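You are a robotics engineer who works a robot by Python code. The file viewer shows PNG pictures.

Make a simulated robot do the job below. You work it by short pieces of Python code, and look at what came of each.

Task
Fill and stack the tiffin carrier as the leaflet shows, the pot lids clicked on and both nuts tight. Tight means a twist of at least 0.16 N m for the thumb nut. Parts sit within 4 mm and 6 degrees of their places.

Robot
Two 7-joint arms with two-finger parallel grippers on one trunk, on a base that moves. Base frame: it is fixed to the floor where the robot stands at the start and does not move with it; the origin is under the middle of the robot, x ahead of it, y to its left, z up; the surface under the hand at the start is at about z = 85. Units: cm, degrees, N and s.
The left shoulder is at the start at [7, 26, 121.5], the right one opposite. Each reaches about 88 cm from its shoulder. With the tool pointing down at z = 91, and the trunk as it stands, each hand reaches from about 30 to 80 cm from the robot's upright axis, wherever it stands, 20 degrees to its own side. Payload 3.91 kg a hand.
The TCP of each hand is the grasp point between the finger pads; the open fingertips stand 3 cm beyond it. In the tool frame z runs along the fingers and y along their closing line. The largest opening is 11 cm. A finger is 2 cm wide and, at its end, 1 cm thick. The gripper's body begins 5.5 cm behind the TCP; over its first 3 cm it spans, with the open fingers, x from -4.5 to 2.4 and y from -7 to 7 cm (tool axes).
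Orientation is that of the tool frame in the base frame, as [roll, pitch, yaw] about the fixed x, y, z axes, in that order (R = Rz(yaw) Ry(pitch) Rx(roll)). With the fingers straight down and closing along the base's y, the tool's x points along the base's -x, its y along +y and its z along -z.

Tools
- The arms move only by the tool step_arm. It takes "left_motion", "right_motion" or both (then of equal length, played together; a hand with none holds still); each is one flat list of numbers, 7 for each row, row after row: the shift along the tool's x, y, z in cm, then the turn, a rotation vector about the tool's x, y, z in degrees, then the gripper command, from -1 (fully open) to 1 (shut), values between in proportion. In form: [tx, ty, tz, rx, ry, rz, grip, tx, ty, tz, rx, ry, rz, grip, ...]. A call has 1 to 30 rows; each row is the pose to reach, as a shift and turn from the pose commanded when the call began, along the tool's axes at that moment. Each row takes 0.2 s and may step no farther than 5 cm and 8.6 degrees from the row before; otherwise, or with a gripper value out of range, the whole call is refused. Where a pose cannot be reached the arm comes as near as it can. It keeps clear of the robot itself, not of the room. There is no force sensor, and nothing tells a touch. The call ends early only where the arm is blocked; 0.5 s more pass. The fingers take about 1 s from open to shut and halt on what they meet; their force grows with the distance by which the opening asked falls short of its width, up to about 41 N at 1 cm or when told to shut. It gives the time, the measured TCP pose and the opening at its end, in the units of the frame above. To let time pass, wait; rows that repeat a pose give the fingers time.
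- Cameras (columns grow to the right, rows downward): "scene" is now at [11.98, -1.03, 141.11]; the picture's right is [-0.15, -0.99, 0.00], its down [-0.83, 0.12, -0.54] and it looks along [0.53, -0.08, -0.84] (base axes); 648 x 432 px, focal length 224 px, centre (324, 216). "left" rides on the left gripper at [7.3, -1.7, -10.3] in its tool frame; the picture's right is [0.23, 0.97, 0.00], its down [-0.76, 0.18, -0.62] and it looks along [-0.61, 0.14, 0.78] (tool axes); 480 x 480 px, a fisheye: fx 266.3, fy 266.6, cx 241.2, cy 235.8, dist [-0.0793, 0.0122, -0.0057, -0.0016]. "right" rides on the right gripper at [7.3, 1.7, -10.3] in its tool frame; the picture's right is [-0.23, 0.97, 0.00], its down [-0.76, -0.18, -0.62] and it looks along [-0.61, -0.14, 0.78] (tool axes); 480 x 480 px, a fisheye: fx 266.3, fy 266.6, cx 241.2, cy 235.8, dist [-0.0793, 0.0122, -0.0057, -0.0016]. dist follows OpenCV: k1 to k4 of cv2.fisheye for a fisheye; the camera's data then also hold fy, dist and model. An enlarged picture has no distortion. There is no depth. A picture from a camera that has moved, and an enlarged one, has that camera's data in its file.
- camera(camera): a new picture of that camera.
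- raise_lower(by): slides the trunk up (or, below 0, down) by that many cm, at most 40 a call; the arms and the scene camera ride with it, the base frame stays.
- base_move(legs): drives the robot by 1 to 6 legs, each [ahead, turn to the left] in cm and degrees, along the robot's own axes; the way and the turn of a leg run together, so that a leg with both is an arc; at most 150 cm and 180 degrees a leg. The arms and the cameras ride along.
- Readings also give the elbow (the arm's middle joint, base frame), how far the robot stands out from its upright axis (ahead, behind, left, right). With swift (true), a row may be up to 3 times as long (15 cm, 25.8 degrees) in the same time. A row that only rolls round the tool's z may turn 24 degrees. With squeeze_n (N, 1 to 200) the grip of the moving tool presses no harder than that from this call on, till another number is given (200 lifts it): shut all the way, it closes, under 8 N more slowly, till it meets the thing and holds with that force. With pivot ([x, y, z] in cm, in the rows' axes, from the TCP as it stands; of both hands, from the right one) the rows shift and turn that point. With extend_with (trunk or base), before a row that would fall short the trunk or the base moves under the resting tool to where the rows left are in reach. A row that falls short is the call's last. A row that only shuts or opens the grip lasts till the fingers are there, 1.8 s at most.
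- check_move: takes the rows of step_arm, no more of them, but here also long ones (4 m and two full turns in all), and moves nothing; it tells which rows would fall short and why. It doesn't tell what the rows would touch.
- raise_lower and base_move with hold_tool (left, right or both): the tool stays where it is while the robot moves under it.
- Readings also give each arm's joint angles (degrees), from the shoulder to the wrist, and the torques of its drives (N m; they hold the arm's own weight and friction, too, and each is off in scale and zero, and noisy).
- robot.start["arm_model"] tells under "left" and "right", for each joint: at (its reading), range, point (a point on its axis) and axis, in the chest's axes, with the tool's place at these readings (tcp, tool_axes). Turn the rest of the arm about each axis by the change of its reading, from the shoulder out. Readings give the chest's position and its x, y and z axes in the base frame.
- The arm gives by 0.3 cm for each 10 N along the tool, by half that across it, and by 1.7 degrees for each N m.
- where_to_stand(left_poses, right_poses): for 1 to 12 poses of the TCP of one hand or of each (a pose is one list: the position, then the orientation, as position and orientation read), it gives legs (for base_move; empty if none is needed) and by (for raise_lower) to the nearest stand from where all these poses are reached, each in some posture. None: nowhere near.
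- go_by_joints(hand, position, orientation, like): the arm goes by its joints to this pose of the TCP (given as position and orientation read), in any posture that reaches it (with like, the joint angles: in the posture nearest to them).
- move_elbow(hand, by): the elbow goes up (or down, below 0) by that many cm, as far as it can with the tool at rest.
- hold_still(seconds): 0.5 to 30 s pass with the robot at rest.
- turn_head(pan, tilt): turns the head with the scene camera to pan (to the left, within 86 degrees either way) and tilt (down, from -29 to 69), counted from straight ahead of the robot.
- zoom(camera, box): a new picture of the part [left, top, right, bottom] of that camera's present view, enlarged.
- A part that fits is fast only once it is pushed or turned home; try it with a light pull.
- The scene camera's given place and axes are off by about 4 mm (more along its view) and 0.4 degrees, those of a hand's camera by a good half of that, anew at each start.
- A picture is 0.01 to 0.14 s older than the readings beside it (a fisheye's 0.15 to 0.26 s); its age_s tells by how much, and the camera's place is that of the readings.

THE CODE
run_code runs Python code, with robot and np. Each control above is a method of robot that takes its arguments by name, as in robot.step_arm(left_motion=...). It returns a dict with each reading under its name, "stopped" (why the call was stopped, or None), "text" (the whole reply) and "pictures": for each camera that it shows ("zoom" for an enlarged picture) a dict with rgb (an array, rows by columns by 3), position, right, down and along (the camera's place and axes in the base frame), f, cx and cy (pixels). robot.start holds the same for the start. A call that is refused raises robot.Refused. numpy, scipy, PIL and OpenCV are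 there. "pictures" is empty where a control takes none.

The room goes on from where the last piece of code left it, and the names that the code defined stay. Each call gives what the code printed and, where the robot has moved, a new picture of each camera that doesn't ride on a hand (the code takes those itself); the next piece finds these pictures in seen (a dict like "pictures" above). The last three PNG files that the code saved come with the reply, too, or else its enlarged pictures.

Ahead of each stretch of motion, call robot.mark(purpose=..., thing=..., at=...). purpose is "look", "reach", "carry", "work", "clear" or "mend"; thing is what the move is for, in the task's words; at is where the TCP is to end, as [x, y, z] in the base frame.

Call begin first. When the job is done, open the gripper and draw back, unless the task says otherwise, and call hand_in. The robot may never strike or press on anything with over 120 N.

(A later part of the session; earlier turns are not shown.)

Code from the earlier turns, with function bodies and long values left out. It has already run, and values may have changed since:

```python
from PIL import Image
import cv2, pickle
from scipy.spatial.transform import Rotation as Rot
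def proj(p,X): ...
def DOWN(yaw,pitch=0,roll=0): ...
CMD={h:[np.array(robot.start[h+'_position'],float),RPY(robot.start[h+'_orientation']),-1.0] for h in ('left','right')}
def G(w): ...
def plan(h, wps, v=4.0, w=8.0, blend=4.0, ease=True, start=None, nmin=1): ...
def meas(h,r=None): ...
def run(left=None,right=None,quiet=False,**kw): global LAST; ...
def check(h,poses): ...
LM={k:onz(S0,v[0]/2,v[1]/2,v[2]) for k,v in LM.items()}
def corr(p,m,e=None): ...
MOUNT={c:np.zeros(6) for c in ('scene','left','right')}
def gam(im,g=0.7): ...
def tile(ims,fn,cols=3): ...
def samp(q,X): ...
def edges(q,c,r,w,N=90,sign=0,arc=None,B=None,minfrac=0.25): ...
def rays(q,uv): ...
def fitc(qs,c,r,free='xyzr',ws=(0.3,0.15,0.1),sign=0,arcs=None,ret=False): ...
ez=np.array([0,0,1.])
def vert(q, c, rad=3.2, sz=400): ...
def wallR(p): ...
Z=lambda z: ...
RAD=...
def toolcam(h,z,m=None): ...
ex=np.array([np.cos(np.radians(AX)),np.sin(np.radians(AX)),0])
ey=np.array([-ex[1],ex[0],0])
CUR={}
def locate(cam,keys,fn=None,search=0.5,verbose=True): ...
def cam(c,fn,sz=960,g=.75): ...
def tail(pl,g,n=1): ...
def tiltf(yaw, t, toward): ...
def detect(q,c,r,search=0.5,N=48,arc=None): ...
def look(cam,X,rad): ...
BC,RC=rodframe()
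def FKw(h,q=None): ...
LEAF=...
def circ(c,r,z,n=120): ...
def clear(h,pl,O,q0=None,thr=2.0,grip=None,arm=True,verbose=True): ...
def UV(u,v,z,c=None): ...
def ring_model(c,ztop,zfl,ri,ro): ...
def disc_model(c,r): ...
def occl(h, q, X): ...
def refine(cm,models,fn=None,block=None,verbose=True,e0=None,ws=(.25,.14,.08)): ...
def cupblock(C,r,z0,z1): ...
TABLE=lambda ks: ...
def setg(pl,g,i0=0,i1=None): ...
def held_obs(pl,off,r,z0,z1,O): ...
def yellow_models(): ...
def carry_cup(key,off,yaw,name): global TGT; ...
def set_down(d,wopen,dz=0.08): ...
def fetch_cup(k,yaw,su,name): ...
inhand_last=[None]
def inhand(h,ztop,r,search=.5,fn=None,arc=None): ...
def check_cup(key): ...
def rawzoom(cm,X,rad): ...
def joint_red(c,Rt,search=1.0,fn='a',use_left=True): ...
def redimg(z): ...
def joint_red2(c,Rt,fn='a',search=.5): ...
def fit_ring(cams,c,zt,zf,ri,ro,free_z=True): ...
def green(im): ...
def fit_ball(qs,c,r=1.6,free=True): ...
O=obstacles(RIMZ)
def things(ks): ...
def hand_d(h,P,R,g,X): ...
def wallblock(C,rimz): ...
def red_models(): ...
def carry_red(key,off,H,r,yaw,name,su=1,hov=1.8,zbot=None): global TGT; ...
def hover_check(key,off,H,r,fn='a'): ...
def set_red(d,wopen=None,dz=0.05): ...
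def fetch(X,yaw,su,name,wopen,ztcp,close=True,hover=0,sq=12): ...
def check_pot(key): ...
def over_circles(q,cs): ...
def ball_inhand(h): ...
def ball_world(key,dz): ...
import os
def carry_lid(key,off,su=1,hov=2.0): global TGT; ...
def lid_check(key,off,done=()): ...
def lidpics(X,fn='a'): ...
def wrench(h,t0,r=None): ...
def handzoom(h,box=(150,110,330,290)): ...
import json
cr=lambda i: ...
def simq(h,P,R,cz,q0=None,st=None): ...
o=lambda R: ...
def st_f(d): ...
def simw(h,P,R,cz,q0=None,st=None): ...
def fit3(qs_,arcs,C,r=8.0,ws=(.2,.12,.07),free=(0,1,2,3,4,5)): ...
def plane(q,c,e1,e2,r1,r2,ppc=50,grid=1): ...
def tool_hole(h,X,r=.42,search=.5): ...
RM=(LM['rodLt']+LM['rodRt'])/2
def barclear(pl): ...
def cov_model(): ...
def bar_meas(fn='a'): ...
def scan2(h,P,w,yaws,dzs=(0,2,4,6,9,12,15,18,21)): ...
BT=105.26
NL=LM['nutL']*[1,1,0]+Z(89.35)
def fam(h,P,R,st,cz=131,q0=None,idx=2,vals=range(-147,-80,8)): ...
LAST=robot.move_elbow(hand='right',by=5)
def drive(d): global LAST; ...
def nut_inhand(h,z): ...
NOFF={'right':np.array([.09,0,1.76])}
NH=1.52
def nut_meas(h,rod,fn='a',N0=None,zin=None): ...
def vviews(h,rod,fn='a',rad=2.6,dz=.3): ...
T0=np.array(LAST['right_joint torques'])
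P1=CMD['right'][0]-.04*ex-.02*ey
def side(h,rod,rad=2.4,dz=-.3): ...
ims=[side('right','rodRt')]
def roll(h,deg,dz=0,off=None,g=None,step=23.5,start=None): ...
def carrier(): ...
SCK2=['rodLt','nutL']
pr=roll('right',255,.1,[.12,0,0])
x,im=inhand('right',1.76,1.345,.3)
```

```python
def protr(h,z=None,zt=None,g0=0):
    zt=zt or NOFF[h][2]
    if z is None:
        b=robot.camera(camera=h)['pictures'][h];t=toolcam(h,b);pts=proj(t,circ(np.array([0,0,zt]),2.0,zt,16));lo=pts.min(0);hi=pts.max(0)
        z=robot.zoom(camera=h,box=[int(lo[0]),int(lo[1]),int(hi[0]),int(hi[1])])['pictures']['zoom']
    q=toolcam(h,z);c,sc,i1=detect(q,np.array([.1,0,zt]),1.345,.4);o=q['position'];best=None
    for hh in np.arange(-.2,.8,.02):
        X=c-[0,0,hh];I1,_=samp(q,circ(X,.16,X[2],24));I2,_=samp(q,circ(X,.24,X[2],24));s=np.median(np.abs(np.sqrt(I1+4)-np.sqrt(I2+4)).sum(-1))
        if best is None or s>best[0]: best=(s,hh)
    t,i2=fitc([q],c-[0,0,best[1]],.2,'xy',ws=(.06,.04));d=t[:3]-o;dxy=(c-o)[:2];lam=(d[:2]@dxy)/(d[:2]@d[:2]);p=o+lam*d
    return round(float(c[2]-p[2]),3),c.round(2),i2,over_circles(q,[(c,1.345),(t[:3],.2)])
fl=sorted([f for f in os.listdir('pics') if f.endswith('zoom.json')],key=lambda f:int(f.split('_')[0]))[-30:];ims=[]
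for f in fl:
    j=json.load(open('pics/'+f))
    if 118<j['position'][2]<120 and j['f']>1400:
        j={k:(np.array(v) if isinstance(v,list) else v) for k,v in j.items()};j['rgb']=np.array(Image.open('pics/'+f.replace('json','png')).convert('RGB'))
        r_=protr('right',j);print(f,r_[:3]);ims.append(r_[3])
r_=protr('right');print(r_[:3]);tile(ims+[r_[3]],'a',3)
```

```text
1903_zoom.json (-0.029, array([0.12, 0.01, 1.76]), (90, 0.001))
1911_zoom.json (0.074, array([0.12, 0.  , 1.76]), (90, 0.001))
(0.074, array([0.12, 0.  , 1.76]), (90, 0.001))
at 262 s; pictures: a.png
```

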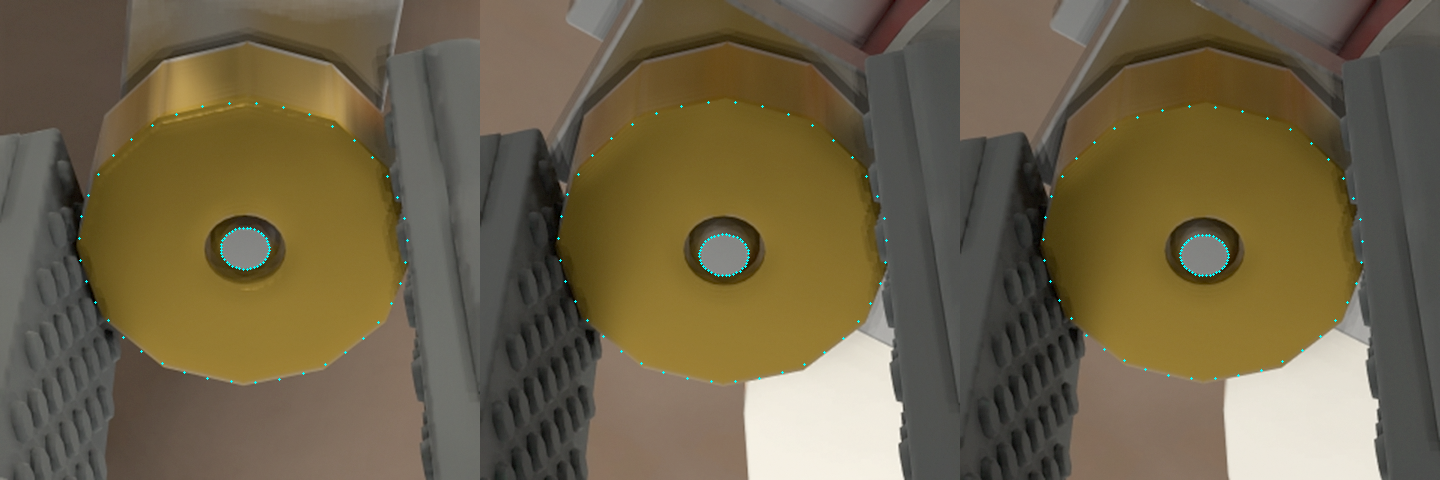

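```python
def rows_roll(h,poses):
    # as rows_from, but turns about the tool's z are not wrapped at 180 degrees
    p0,R0_,_=CMD[h];out=[];a0=0
    for p,R,g in poses:
        rv=(R0_.inv()*R).as_rotvec(degrees=True)
        if np.hypot(rv[0],rv[1])<1e-3:
            a=rv[2]+360*np.round((a0-rv[2])/360);a0=a;rv=np.array([0,0,a])
        out+=list(R0_.inv().apply(np.asarray(p)-p0))+list(rv)+[g]
    return [float(round(x,4)) for x in out]
rows_from=rows_roll
def back(h,deg,C,wopen=3.6,sq=None):
    P0,R0,_=CMD[h];pl=roll(h,-deg,g=G(wopen));n=len(pl)
    pl=[[P0+(C-P0)*min(1,(i+1)/3),R,g] for i,(p,R,g) in enumerate(pl)]
    pl=[[P0,R0,G(wopen)]]+pl+[[pl[-1][0],pl[-1][1],1.0]]
    return run(**{h:pl},**({'squeeze_n':sq} if sq else {}),quiet=True)
def state(h,tag=''):
    r_=protr(h);print(tag,'t',LAST['t'],'open',LAST[h+'_opening'],'q',LAST[h+'_joint angles'],'tau7',LAST[h+'_joint torques'][6],'err',(meas(h)[0]-CMD[h][0]).round(2),'yawerr',(meas(h)[1]*CMD[h][1].inv()).as_rotvec(degrees=True)[2].round(2),'through',r_[0],'nut',r_[1],'wall',wallR(LAST['right_elbow']).round(1));return r_
CN={'right':(CMD['right'][0]+CMD['right'][1].apply([.12,0,0]))*[1,1,0]+Z(108.78)}
back('right',300,CN['right']);r1=state('right','gripped')
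off=r1[1]*[1,0,0]
run(right=roll('right',300,.12,off),quiet=True);r2=state('right','turned');carrier()
tile([r1[3],r2[3]],'a',2)
```

```text
gripped t 267.0 open 2.66 q [122.5, 6.0, -128.8, 114.3, -46.5, 16.8, -142.0] tau7 0.05 err [-0.34  0.22 -0.07] yawerr -0.2 through 0.042 nut [-0.13 -0.05  1.76] wall 16.3
turned t 270.2 open 2.66 q [109.3, 13.2, -108.4, 113.0, -69.8, 11.9, 153.7] tau7 -0.02 err [-0.37  0.45 -0.08] yawerr -0.2 through 0.195 nut [-0.09 -0.08  1.76] wall 12.2
[('rodLt', [0.01, 0.01], 90), ('nutL', [0.01, 0.02], 90)]
at 270 s; pictures: scene, a.png
```

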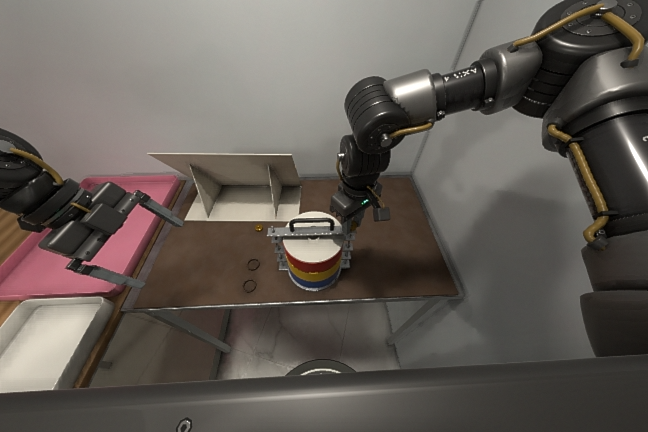

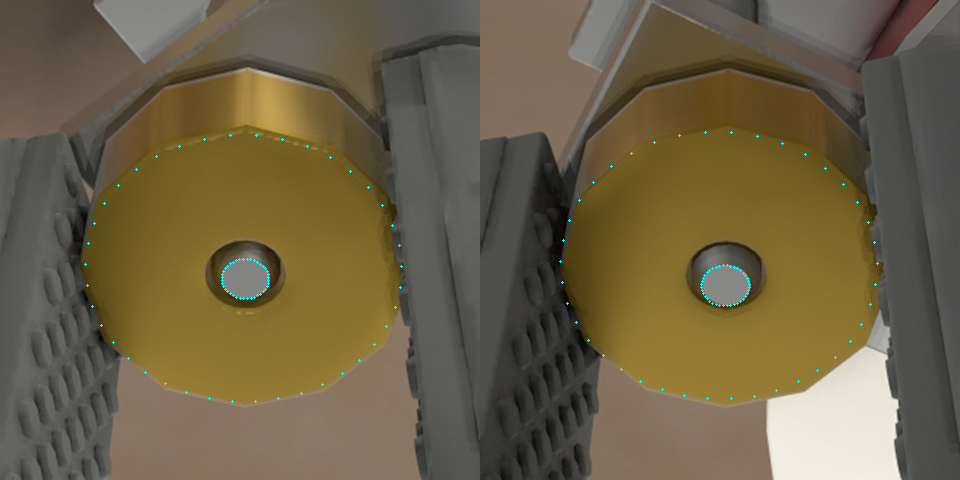

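```python
def protr(h):
    zt=1.6;b=robot.camera(camera=h)['pictures'][h];t=toolcam(h,b);pts=proj(t,circ(np.array([0,0,zt]),2.1,zt,16));lo=pts.min(0);hi=pts.max(0)
    q=toolcam(h,robot.zoom(camera=h,box=[int(lo[0]),int(lo[1]),int(hi[0]),int(hi[1])])['pictures']['zoom'])
    c,sc,i1=detect(q,np.array([0,0,zt]),1.355,.5);c,i1=fitc([q],c,1.355,'xyz',ws=(.12,.07,.06));c=c[:3];o=q['position'];best=None
    for hh in np.arange(-.2,.9,.02):
        X=c-[0,0,hh];I1,_=samp(q,circ(X,.16,X[2],24));I2,_=samp(q,circ(X,.24,X[2],24));s=np.median(np.abs(np.sqrt(I1+4)-np.sqrt(I2+4)).sum(-1))
        if best is None or s>best[0]: best=(s,hh)
    t,i2=fitc([q],c-[0,0,best[1]],.2,'xy',ws=(.06,.04));d=t[:3]-o;dxy=(c-o)[:2];lam=(d[:2]@dxy)/(d[:2]@d[:2]);p=o+lam*d
    # the polygon's turn in the hand (0: flats on the pads)
    uv=edges(q,c,1.355,.08,N=180,minfrac=.1);dd=rays(q,uv);Y=o+dd*((c[2]-o[2])/dd[:,2])[:,None]-c;a=np.arctan2(Y[:,1],Y[:,0]);r=np.clip(np.hypot(Y[:,0],Y[:,1])-1.355,-.04,.04);ph=np.degrees(np.angle(-((r-r.mean())*np.exp(12j*a)).sum()))/12
    return round(float(c[2]-p[2]),3),c.round(2),round(float(ph),1),over_circles(q,[(c,1.355),(t[:3],.2)])
def state(h,tag=''):
    r_=protr(h);print(tag,'t',LAST['t'],'open',LAST[h+'_opening'],'q7',LAST[h+'_joint angles'][6],'tau7',LAST[h+'_joint torques'][6],'err',(meas(h)[0]-CMD[h][0]).round(2),'yawerr',(meas(h)[1]*CMD[h][1].inv()).as_rotvec(degrees=True)[2].round(2),'through',r_[0],'nut',r_[1],'turn in hand',r_[2],'wall',wallR(LAST['right_elbow']).round(1));return r_
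r0=state('right','now')
back('right',300,CN['right']-Z(.05));r1=state('right','gripped')
off=r1[1]*[1,0,0]
run(right=roll('right',300,.12,off),quiet=True);r2=state('right','turned');carrier()
def barpic(fn):
    q=look('scene',RM-Z(1.5),12);Image.fromarray(plane(q,RM*[1,1,0]+Z(BT)-1.2*ex,-ey,ez,12.5,3,ppc=60,grid=.5)).save(fn+'.png')
barpic('b');tile([r1[3],r2[3]],'a',2)
```

```text
now t 270.2 open 2.66 q7 153.7 tau7 -0.02 err [-0.37  0.45 -0.08] yawerr -0.2 through 0.158 nut [0.04 0.   1.51] turn in hand -1.5 wall 12.2
gripped t 275.2 open 2.66 q7 -142.6 tau7 0.02 err [-0.35  0.34 -0.12] yawerr 0.0 through 0.165 nut [ 0.04 -0.01  1.58] turn in hand -1.8 wall 15.9
turned t 278.6 open 2.66 q7 153.8 tau7 0.03 err [-0.36  0.31 -0.08] yawerr -0.2 through 0.238 nut [ 0.07 -0.    1.54] turn in hand -2.1 wall 12.8
[('rodLt', [0.01, 0.01], 90), ('nutL', [0.01, 0.01], 90)]
at 279 s; pictures: scene, b.png, a.png
```

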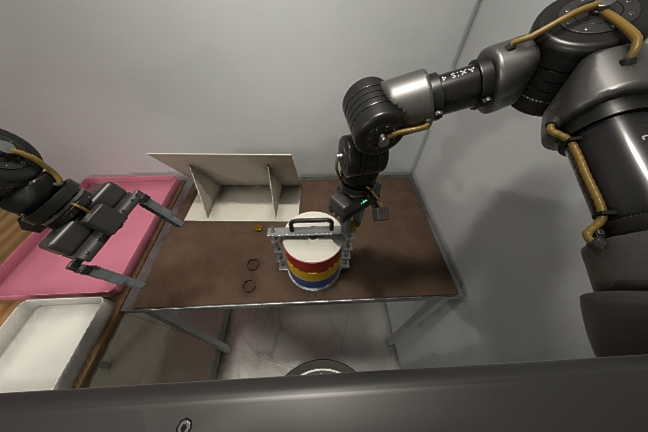

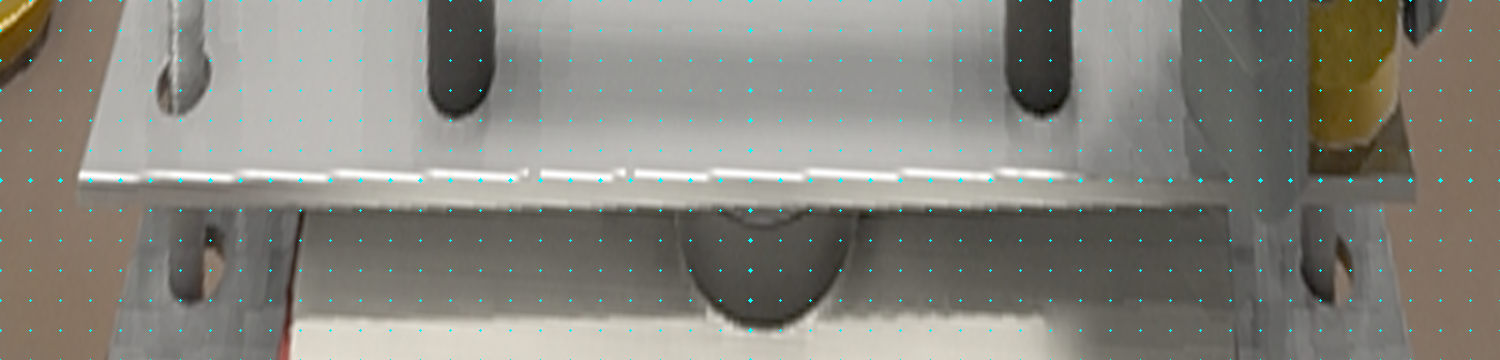

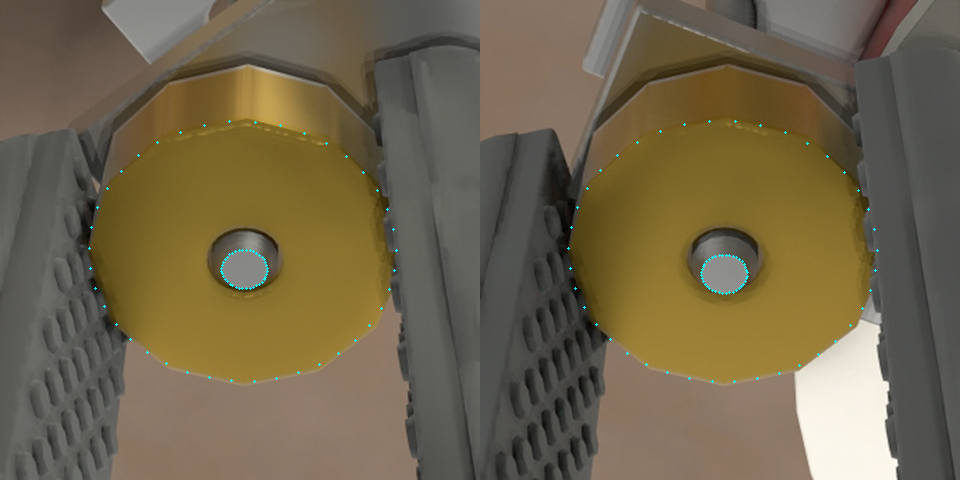

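```python
def stroke(h,C,deg=300,fwd=None,sq=None,dz=.07):
    back(h,deg,C,sq=sq);r1=state(h,'gripped')
    run(**{h:roll(h,fwd or deg,dz*(fwd or deg)/300,r1[1]*[1,0,0])},quiet=True);r2=state(h,'turned');carrier();return r1,r2
r1,r2=stroke('right',CN['right']-Z(.03),sq=8)
CUR['left']=None;locate('left',['rodLt','nutL'],verbose=False)
tile([r1[3],r2[3],side('right','rodRt',dz=-1)],'a',3)
```

```text
gripped t 283.6 open 2.66 q7 -142.0 tau7 0.0 err [-0.37  0.36 -0.13] yawerr -0.3 through 0.252 nut [ 0.02 -0.01  1.67] turn in hand -1.0 wall 16.0
turned t 286.9 open 2.66 q7 154.3 tau7 0.02 err [-0.37  0.32 -0.14] yawerr -0.6 through 0.33 nut [ 0.04 -0.    1.66] turn in hand -2.3 wall 12.7
[('rodLt', [0.01, 0.01], 90), ('nutL', [0.01, 0.01], 90)]
at 287 s; pictures: scene, a.png
```

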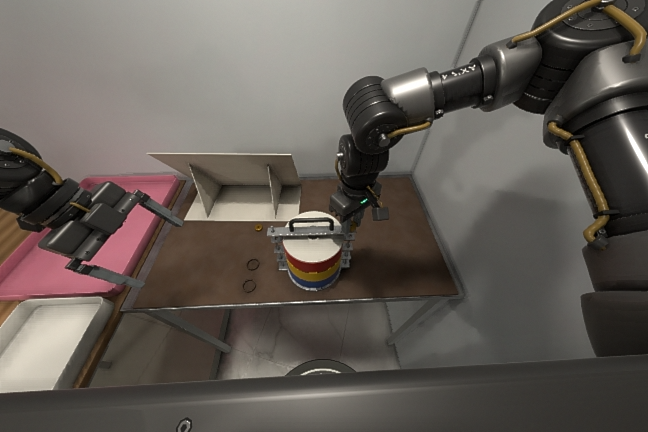

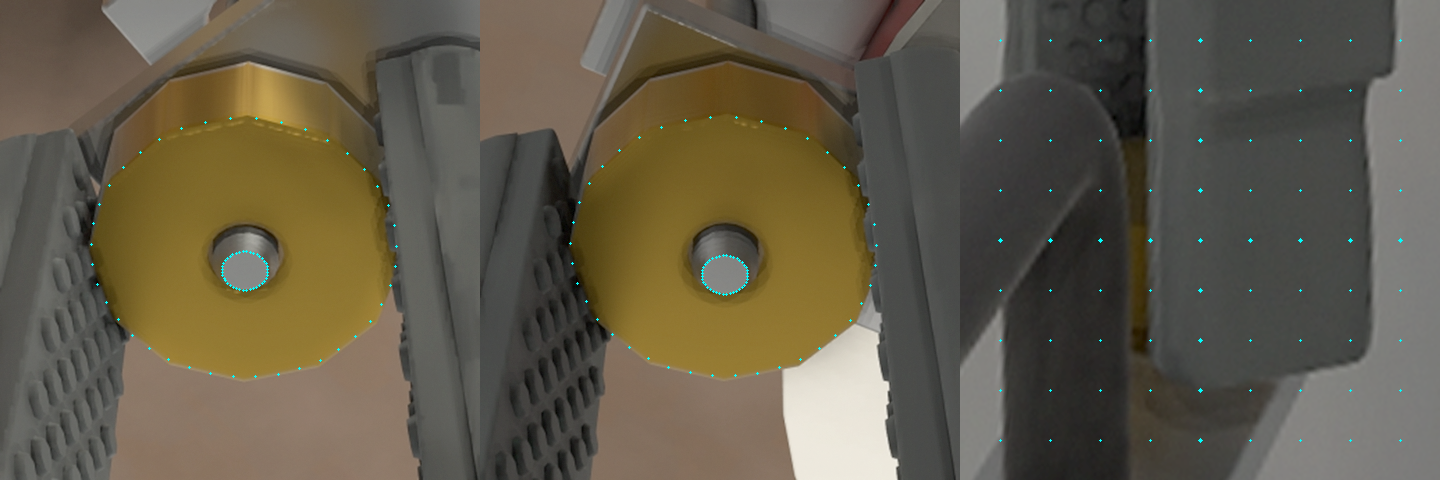

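```python
r1,r2=stroke('right',CN['right']-Z(.06),fwd=246)
CUR['left']=None;locate('left',['rodLt','nutL'],verbose=False)
X=LM['rodRt']-Z(1.5);tile([r2[3],vert(look('left',X,2),X,rad=1.6,sz=640),vert(look('scene',X,2),X,rad=1.6,sz=640)],'a',3);barpic('b')
```

```text
gripped t 291.9 open 2.7 q7 -141.9 tau7 0.05 err [-0.36  0.34 -0.11] yawerr -0.1 through 0.331 nut [ 0.06 -0.    1.72] turn in hand -1.1 wall 16.1
turned t 294.7 open 2.7 q7 100.5 tau7 0.07 err [-0.34  0.27 -0.12] yawerr -0.2 through -0.12 nut [0.11 0.01 1.64] turn in hand -0.4 wall 12.9
[('rodLt', [-0.0, 0.02], 90), ('nutL', [0.01, 0.02], 90)]
at 295 s; pictures: scene, a.png, b.png
```

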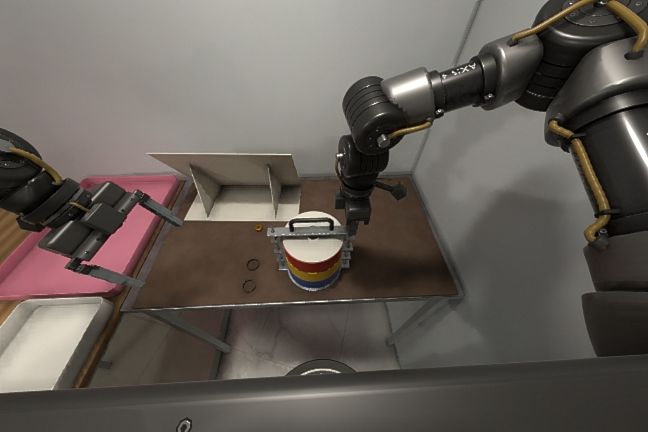

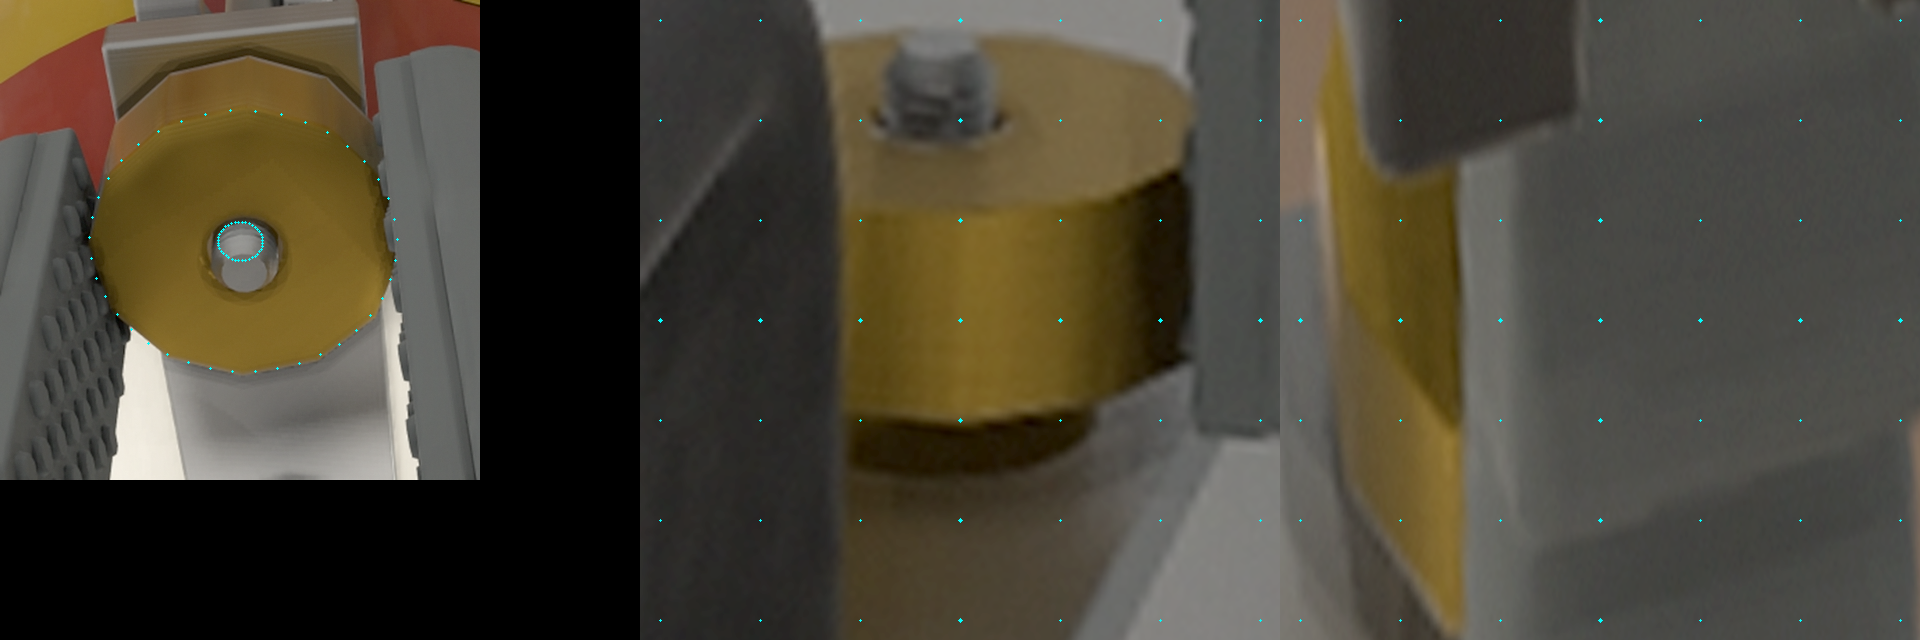

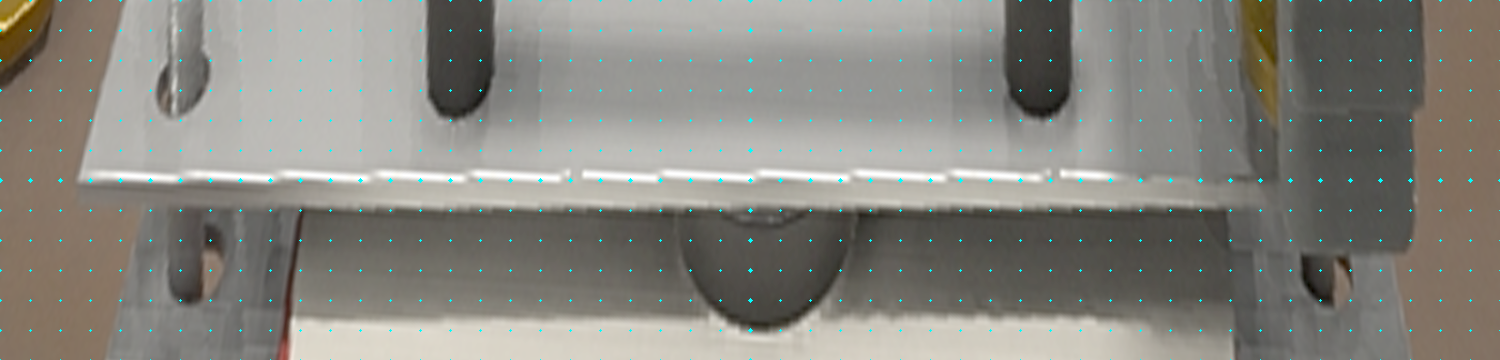

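```python
q0=np.array(LAST['left_joint angles'])
for t in (0,3,6):
    Rn=tiltf(154.2,t,154.2+180);Pn=LM['nutL']*[1,1,0]+Z(87.05)-Rn.apply([0,0,2.25])
    pl=plan('left',[(Pn+Z(12)-7*ex,DOWN(130),None),(Pn+Z(3.5)-.8*ex,Rn,None,2.5),(Pn,None,None,1.5)],blend=[5,1.5]);pl=setg(pl,G(3.8),2)
    q=clear('left',pl,O,thr=4);pts,axs=FKw('left',q);print(t,[np.round([(p-BC)@ex,(p-BC)@ey,p[2]],1).tolist() for p in pts[3:7]],[np.round([a@ex,a@ey,a[2]],2).tolist() for a in axs[4:6]],check('left',pl)['text'][:80])
d=LEAF-BC;top=d[d[:,2]+BC[2]>111];print('leaf top u',(top@ex).min(),(top@ex).max(),'z',LEAF[:,2].max())
# outline of the wrist model over the right arm, to judge the model
q=robot.zoom(camera='scene',box=[310,60,430,220])['pictures']['zoom'];q=corr(q,MOUNT['scene']);pts,axs=FKw('right',np.array(LAST['right_joint angles']));im=gam(q['rgb'],.6).copy()
for c,a,hl in ((pts[4],axs[4],1.8),(pts[5],axs[5],1.2)):
    for s in (1,-1):
        C=c+s*hl*a;v=C-q['position'];v/=np.linalg.norm(v);e1=np.cross(v,ez);e1/=np.linalg.norm(e1);e2=np.cross(v,e1)
        for th in np.linspace(0,6.283,50): u_,v_=proj(q,C+4.6*(np.cos(th)*e1+np.sin(th)*e2));cv2.circle(im,(int(u_),int(v_)),1,(0,255,255),-1)
Image.fromarray(im).resize((im.shape[1]*2,im.shape[0]*2)).save('a.png')
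```

```text
left 17 rows; ikerr 0.0 wall 77.4 q [85, 15, -116, 65, -63, 7, 128] {'leaf-j6': (3.0, 14), 'leaf-tip': (1.8, 16), 'leaf-fing': (3.1, 16), 'leaf-motor': (3.1, 16), 'leaf-j5': (3.2, 16)}
0 [[-1.7, 32.7, 126.2], [14.2, 18.9, 116.0], [15.0, 19.5, 108.3], [14.9, 19.5, 102.8]] [[-0.79, -0.6, -0.12], [-0.61, 0.79, -0.0]] every row is in reach
left 17 rows; ikerr 0.0 wall 78.9 q [85, 18, -115, 70, -61, 2, 129] {'leaf-tip': (1.8, 16), 'leaf-fing': (3.2, 16), 'leaf-motor': (3.8, 16)}
3 [[-2.0, 34.2, 126.3], [13.2, 19.7, 116.0], [13.9, 19.8, 108.3], [14.2, 19.7, 102.8]] [[-0.81, -0.58, -0.08], [-0.58, 0.81, -0.04]] every row is in reach
left 17 rows; ikerr 0.0 wall 80.2 q [85, 20, -115, 74, -59, -2, 131] {'leaf-tip': (1.7, 16), 'leaf-fing': (3.3, 16)}
6 [[-2.4, 35.5, 126.2], [12.2, 20.4, 115.9], [12.8, 20.0, 108.2], [13.4, 19.9, 102.7]] [[-0.82, -0.56, -0.04], [-0.56, 0.82, -0.08]] every row is in reach
leaf top u 22.03883327266633 24.11884320703972 z 112.43930555270146
at 295 s; pictures: scene, a.png
```

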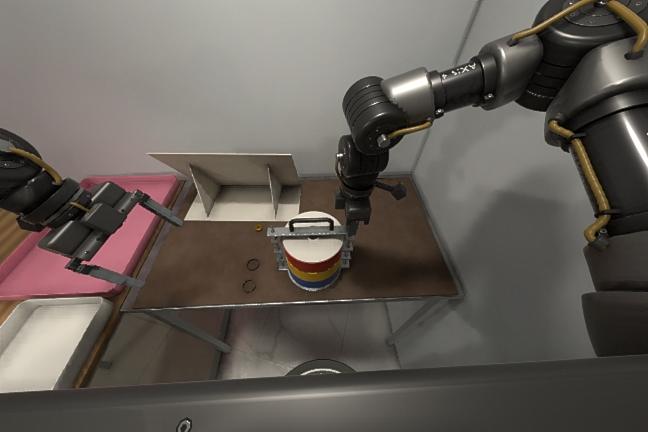

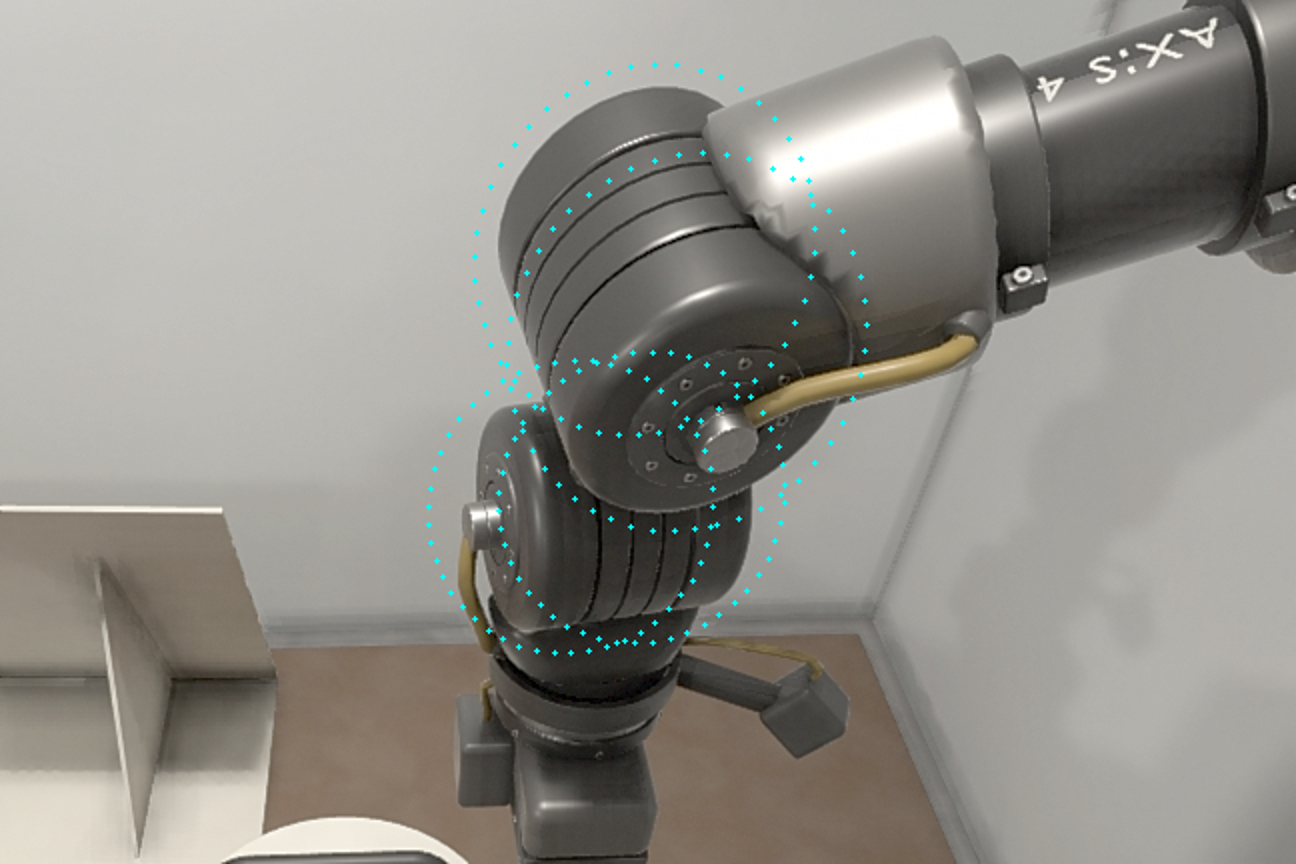

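```python
robot.mark(purpose='reach',thing='thumb nut',at=NL.round(1).tolist())
CL=Rot.from_rotvec(np.radians([.05,-.1,0]));Rn=CL*DOWN(154.2)
pl=plan('left',[(NL+Z(12)-7*ex,DOWN(135),None),(NL+Z(4.5)-1*ex,Rn,None,2.5),(NL+Z(2),None,None,1.5)],blend=[5,1.5]);pl=setg(pl,G(3.8),2)
clear('left',pl,O,thr=4);assert 'every row' in check('left',pl)['text'] and clear('left',pl,O,verbose=False)>1.3
run(left=pl);print('right',meas('right')[0]-CMD['right'][0],LAST['chest position'])
for k in CUR: CUR[k]=None
Pm,Rm=meas('left');X=Rm.inv().apply(LM['nutL']-Pm);x,im=inhand('left',X[2],1.355,.5);xf=inhand_last[0].copy();print(X)
d=(x*.6+xf*.4);assert np.hypot(d[0],d[1])<.5
P1=CMD['left'][0]+Rm.apply([d[0],d[1],0])-Z(d[2]-1.78);print(d,P1)
pl=plan('left',[(P1+Z(1.0),None,None,1.0),(P1,None,None,1.0)],blend=0,ease=False)
run(left=tail(tail(pl,G(3.8)),1.0),squeeze_n=15)
x,im2=inhand('left',1.78,1.355,.4);tile([im,im2],'a',2);cam('left','b')
```

```text
left 16 rows; ikerr 0.0 wall 77.9 q [87, 16, -116, 68, -64, 7, 129] {'leaf-j6': (2.6, 15), 'leaf-tip': (2.5, 15), 'leaf-motor': (3.7, 15)}
t=298.3 left pos [53.21  8.92 91.48] ori [180.0, 0.1, 154.2] open 3.77 err [-0.35 -0.    0.13] [-0.09  0.01 -0.  ] J [87.0, 16.7, -114.8, 68.7, -64.8, 6.3, 128.7] 
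right [-0.34  0.28 -0.12] [-9.62, 0.34, 130.84]
in hand [-0.32  0.14  3.94] 1.32 (89, 0.01) free z [-0.3   0.13  3.91] (90, 0.011)
[-0.31  0.15  3.94]
[-0.31  0.14  3.93] [53.9   8.91 89.2 ]
t=301.0 left pos [53.46  8.87 89.29] ori [-179.9, -0.1, 154.1] open 2.67 err [-0.44 -0.04  0.09] [-0.1   0.23 -0.1 ] J [84.6, 15.3, -115.5, 64.6, -63.3, 6.4, 126.7] 
in hand [-0.02  0.01  1.78] 0.98 (82, 0.021) free z [ 0.09 -0.02  1.6 ] (80, 0.015)
at 301 s; pictures: scene, a.png, b.png
```

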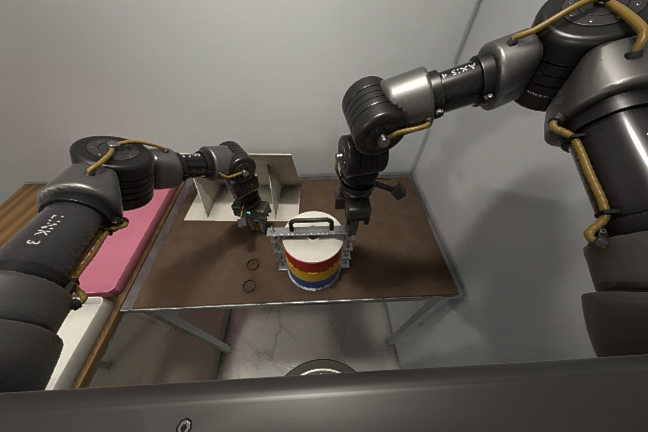

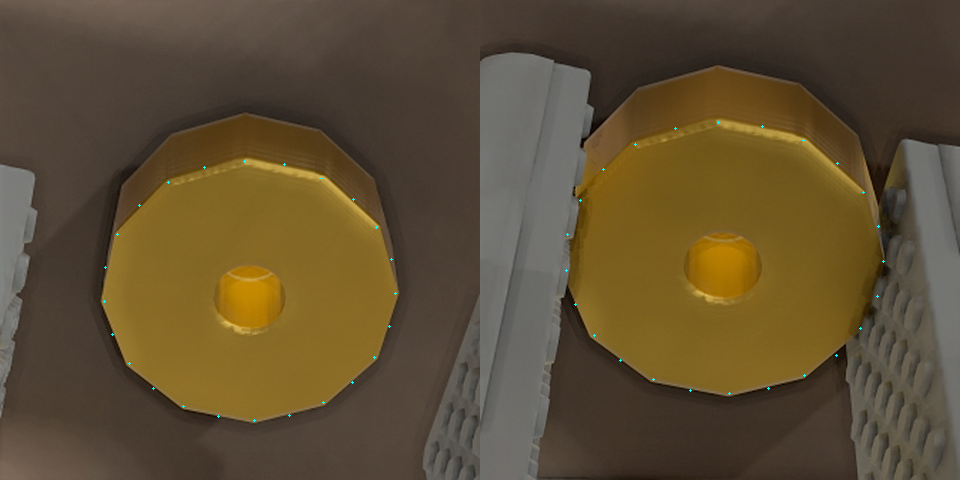

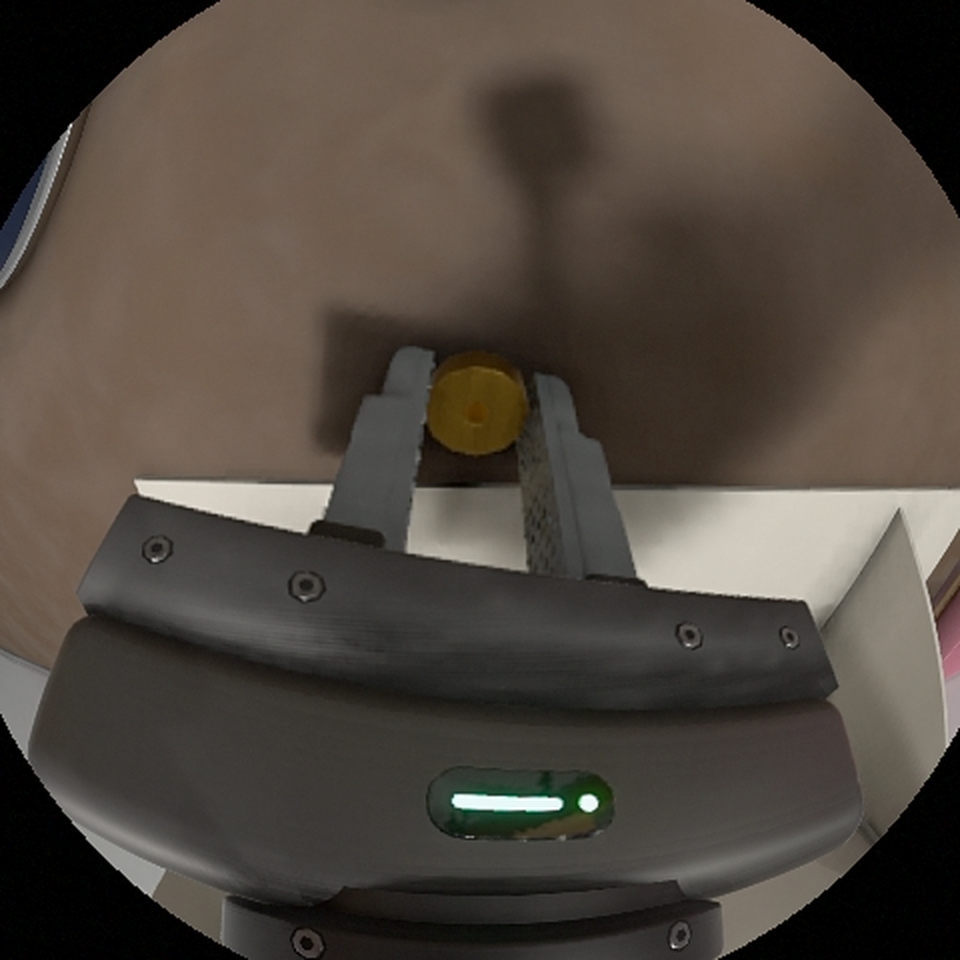

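```python
NOFF['left']=np.array([.03,0,1.70]);Y0=120;Rt=DOWN(Y0)
TN=LM['rodLt']+Z(.55+NH)-Rt.apply(NOFF['left'])+np.array([.33,0,0])
robot.mark(purpose='carry',thing='thumb nut',at=(LM['rodLt']+Z(1.7)).round(1).tolist())
P0=CMD['left'][0]
pl=plan('left',[(P0+Z(3.5)-.8*ex,None,None,2),(UV(8,18.5,103),None,None),(UV(3,14,113),Rt,None),(TN+Z(1.8),Rt,None),(TN,None,None,1.0)],blend=[1.8,4,3,1.2])
q=clear('left',pl,O,thr=3,grip=G(2.7));t=check('left',pl)['text'];print(t,held_obs(pl[:-2],NOFF['left'],1.37,1.7,3.25,O))
assert 'every row' in t and clear('left',pl,O,grip=G(2.7),verbose=False)>.8
run(left=pl)
for k in CUR: CUR[k]=None
def vviews(h,rod,fn='a',rad=2.6,dz=.3,cams=None):
    o_='left' if h=='right' else 'right';ims=[]
    for cm in cams or ('scene',h,o_):
        X=LM[rod]+Z(dz);q=look(cm,X,rad+.6);d=X-q['position'];d[2]=0;d/=np.linalg.norm(d);rt=np.cross(d,ez);print(cm,'picture right = u,v',np.round([rt@ex,rt@ey],2))
        ims.append(vert(q,X,rad=rad,sz=int(2*rad*120)))
    tile(ims,fn,len(ims))
SCK=[];N=nut_meas('left','rodLt','b');CUR['scene']=None
vviews('left','rodLt',rad=3.4,dz=-.4,cams=('scene','left'));cam('right','c')
```

```text
left 13 rows; ikerr 0.0 wall 77.7 q [107, 16, -100, 113, -79, 13, 137] {'leaf-tip': (1.9, 0), 'leaf-j6': (2.8, 1), 'rodL-tip': (1.0, 12), 'handle-tip': (2.1, 12), 'handle-fing': (2.6, 12), 'bar-tip': (2.7, 12)}
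every row is in reach 1.7
t=303.9 left pos [ 37.17   2.05 110.93] ori [179.9, 0.0, 120.4] open 2.67 err [-0.21 -0.16 -0.09] [ 0.05 -0.09  0.4 ] J [112.6, 15.3, -107.8, 114.3, -70.5, 15.0, 139.0] 
in hand [0.01 0.   1.7 ] 0.99 (73, 0.021) free z [ 0.13 -0.02  1.55] (70, 0.012)
nut top - rod tip [0.14 0.06 2.06] reading [ 0.16 -0.14  1.98] n [18, 0, 22] ray miss 0.23 hole (79, 0.007)
scene picture right = u,v [ 0.32 -0.95]
left picture right = u,v [-0.58 -0.81]
at 304 s; pictures: scene, b.png, a.png, c.png
```

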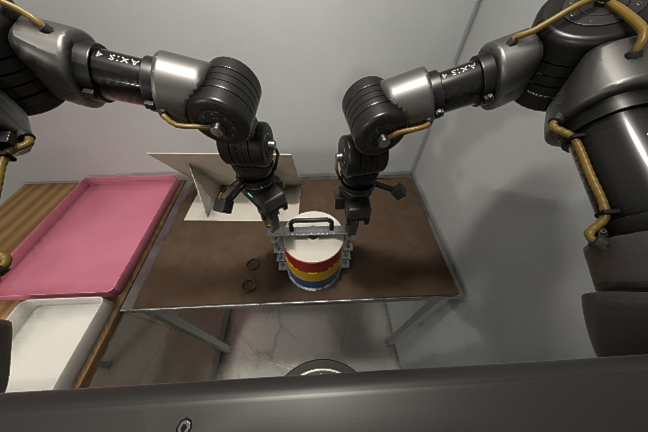

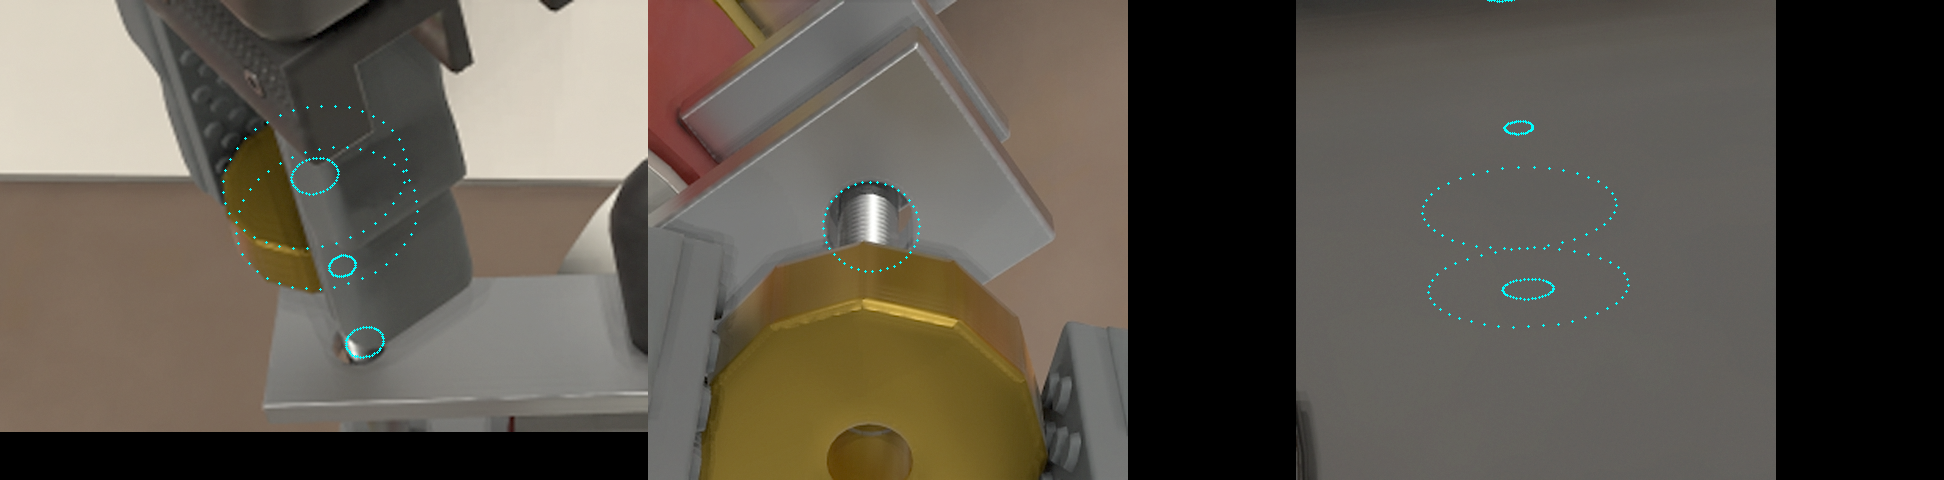

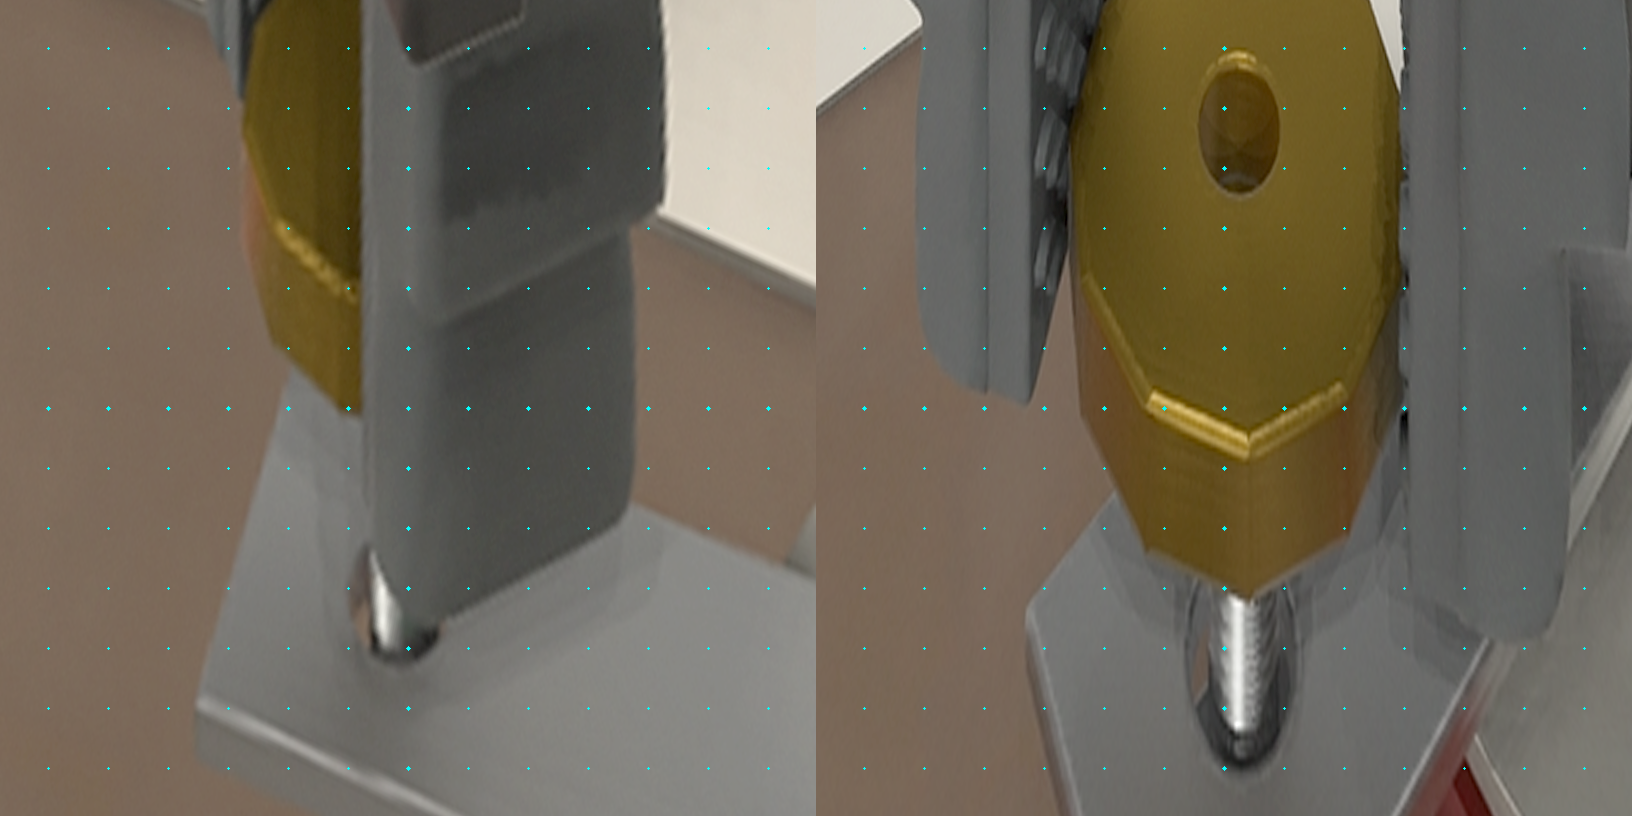

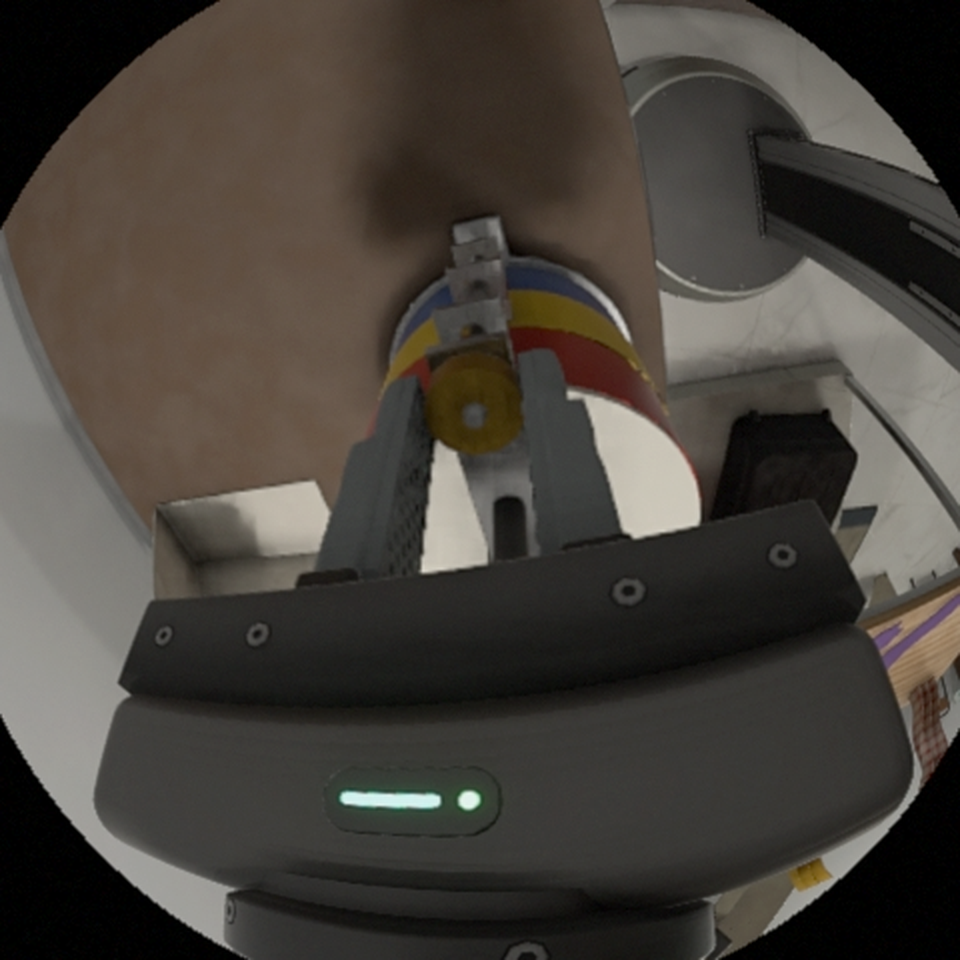

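```python
robot.mark(purpose='work',thing='thumb nut',at=(CMD['left'][0]-Z(2.4)).round(1).tolist())
T0=np.array(LAST['left_joint torques']);e0=(meas('left')[0]-CMD['left'][0])[2]
run(left=plan('left',[(CMD['left'][0]-Z(.95),None,None,.24)],ease=False));F,dt=wrench('left',T0);print(F,dt)
ez_=(meas('left')[0]-CMD['left'][0])[2];x,im=inhand('left',1.7,1.355,.3)
assert F[2]>-5 and ez_<.2
run(left=plan('left',[(CMD['left'][0]-Z(1.2),None,None,.3)],ease=False));print(wrench('left',T0))
r_=state('left');vviews('left','rodLt','b',rad=3.0,dz=-.9,cams=('scene','left'));tile([im,r_[3]],'a',2)
```

```text
t=304.9 left pos [ 37.06   2.18 110.02] ori [179.9, 0.0, 120.4] open 2.67 err [-0.32 -0.03 -0.05] [ 0.05 -0.09  0.4 ] J [112.1, 15.0, -109.2, 114.2, -69.3, 14.0, 139.0] 
[ 0.8 -0.9  0.1] [ 0.35 -0.31  0.18 -0.37  0.01 -0.24 -0.01]
in hand [ 0.03 -0.01  1.7 ] 1.01 (74, 0.015) free z [ 0.07 -0.01  1.64] (76, 0.01)
t=306.1 left pos [ 37.06   2.24 109.06] ori [179.9, 0.0, 120.4] open 2.7 err [-0.32  0.03  0.19] [ 0.05 -0.09  0.4 ] J [110.7, 14.8, -109.7, 114.1, -69.0, 12.5, 139.0] 
(array([ 1.5, -2.4, -1.1]), array([-0.24,  0.04,  0.73, -0.49,  0.54, -0.61, -0.01]))
 t 306.1 open 2.7 q7 139.0 tau7 0.1 err [-0.32  0.03  0.19] yawerr 0.4 through -0.181 nut [ 0.08 -0.01  1.63] turn in hand 2.0 wall 12.9
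scene picture right = u,v [ 0.32 -0.95]
left picture right = u,v [-0.58 -0.82]
at 306 s; pictures: scene, b.png, a.png
```

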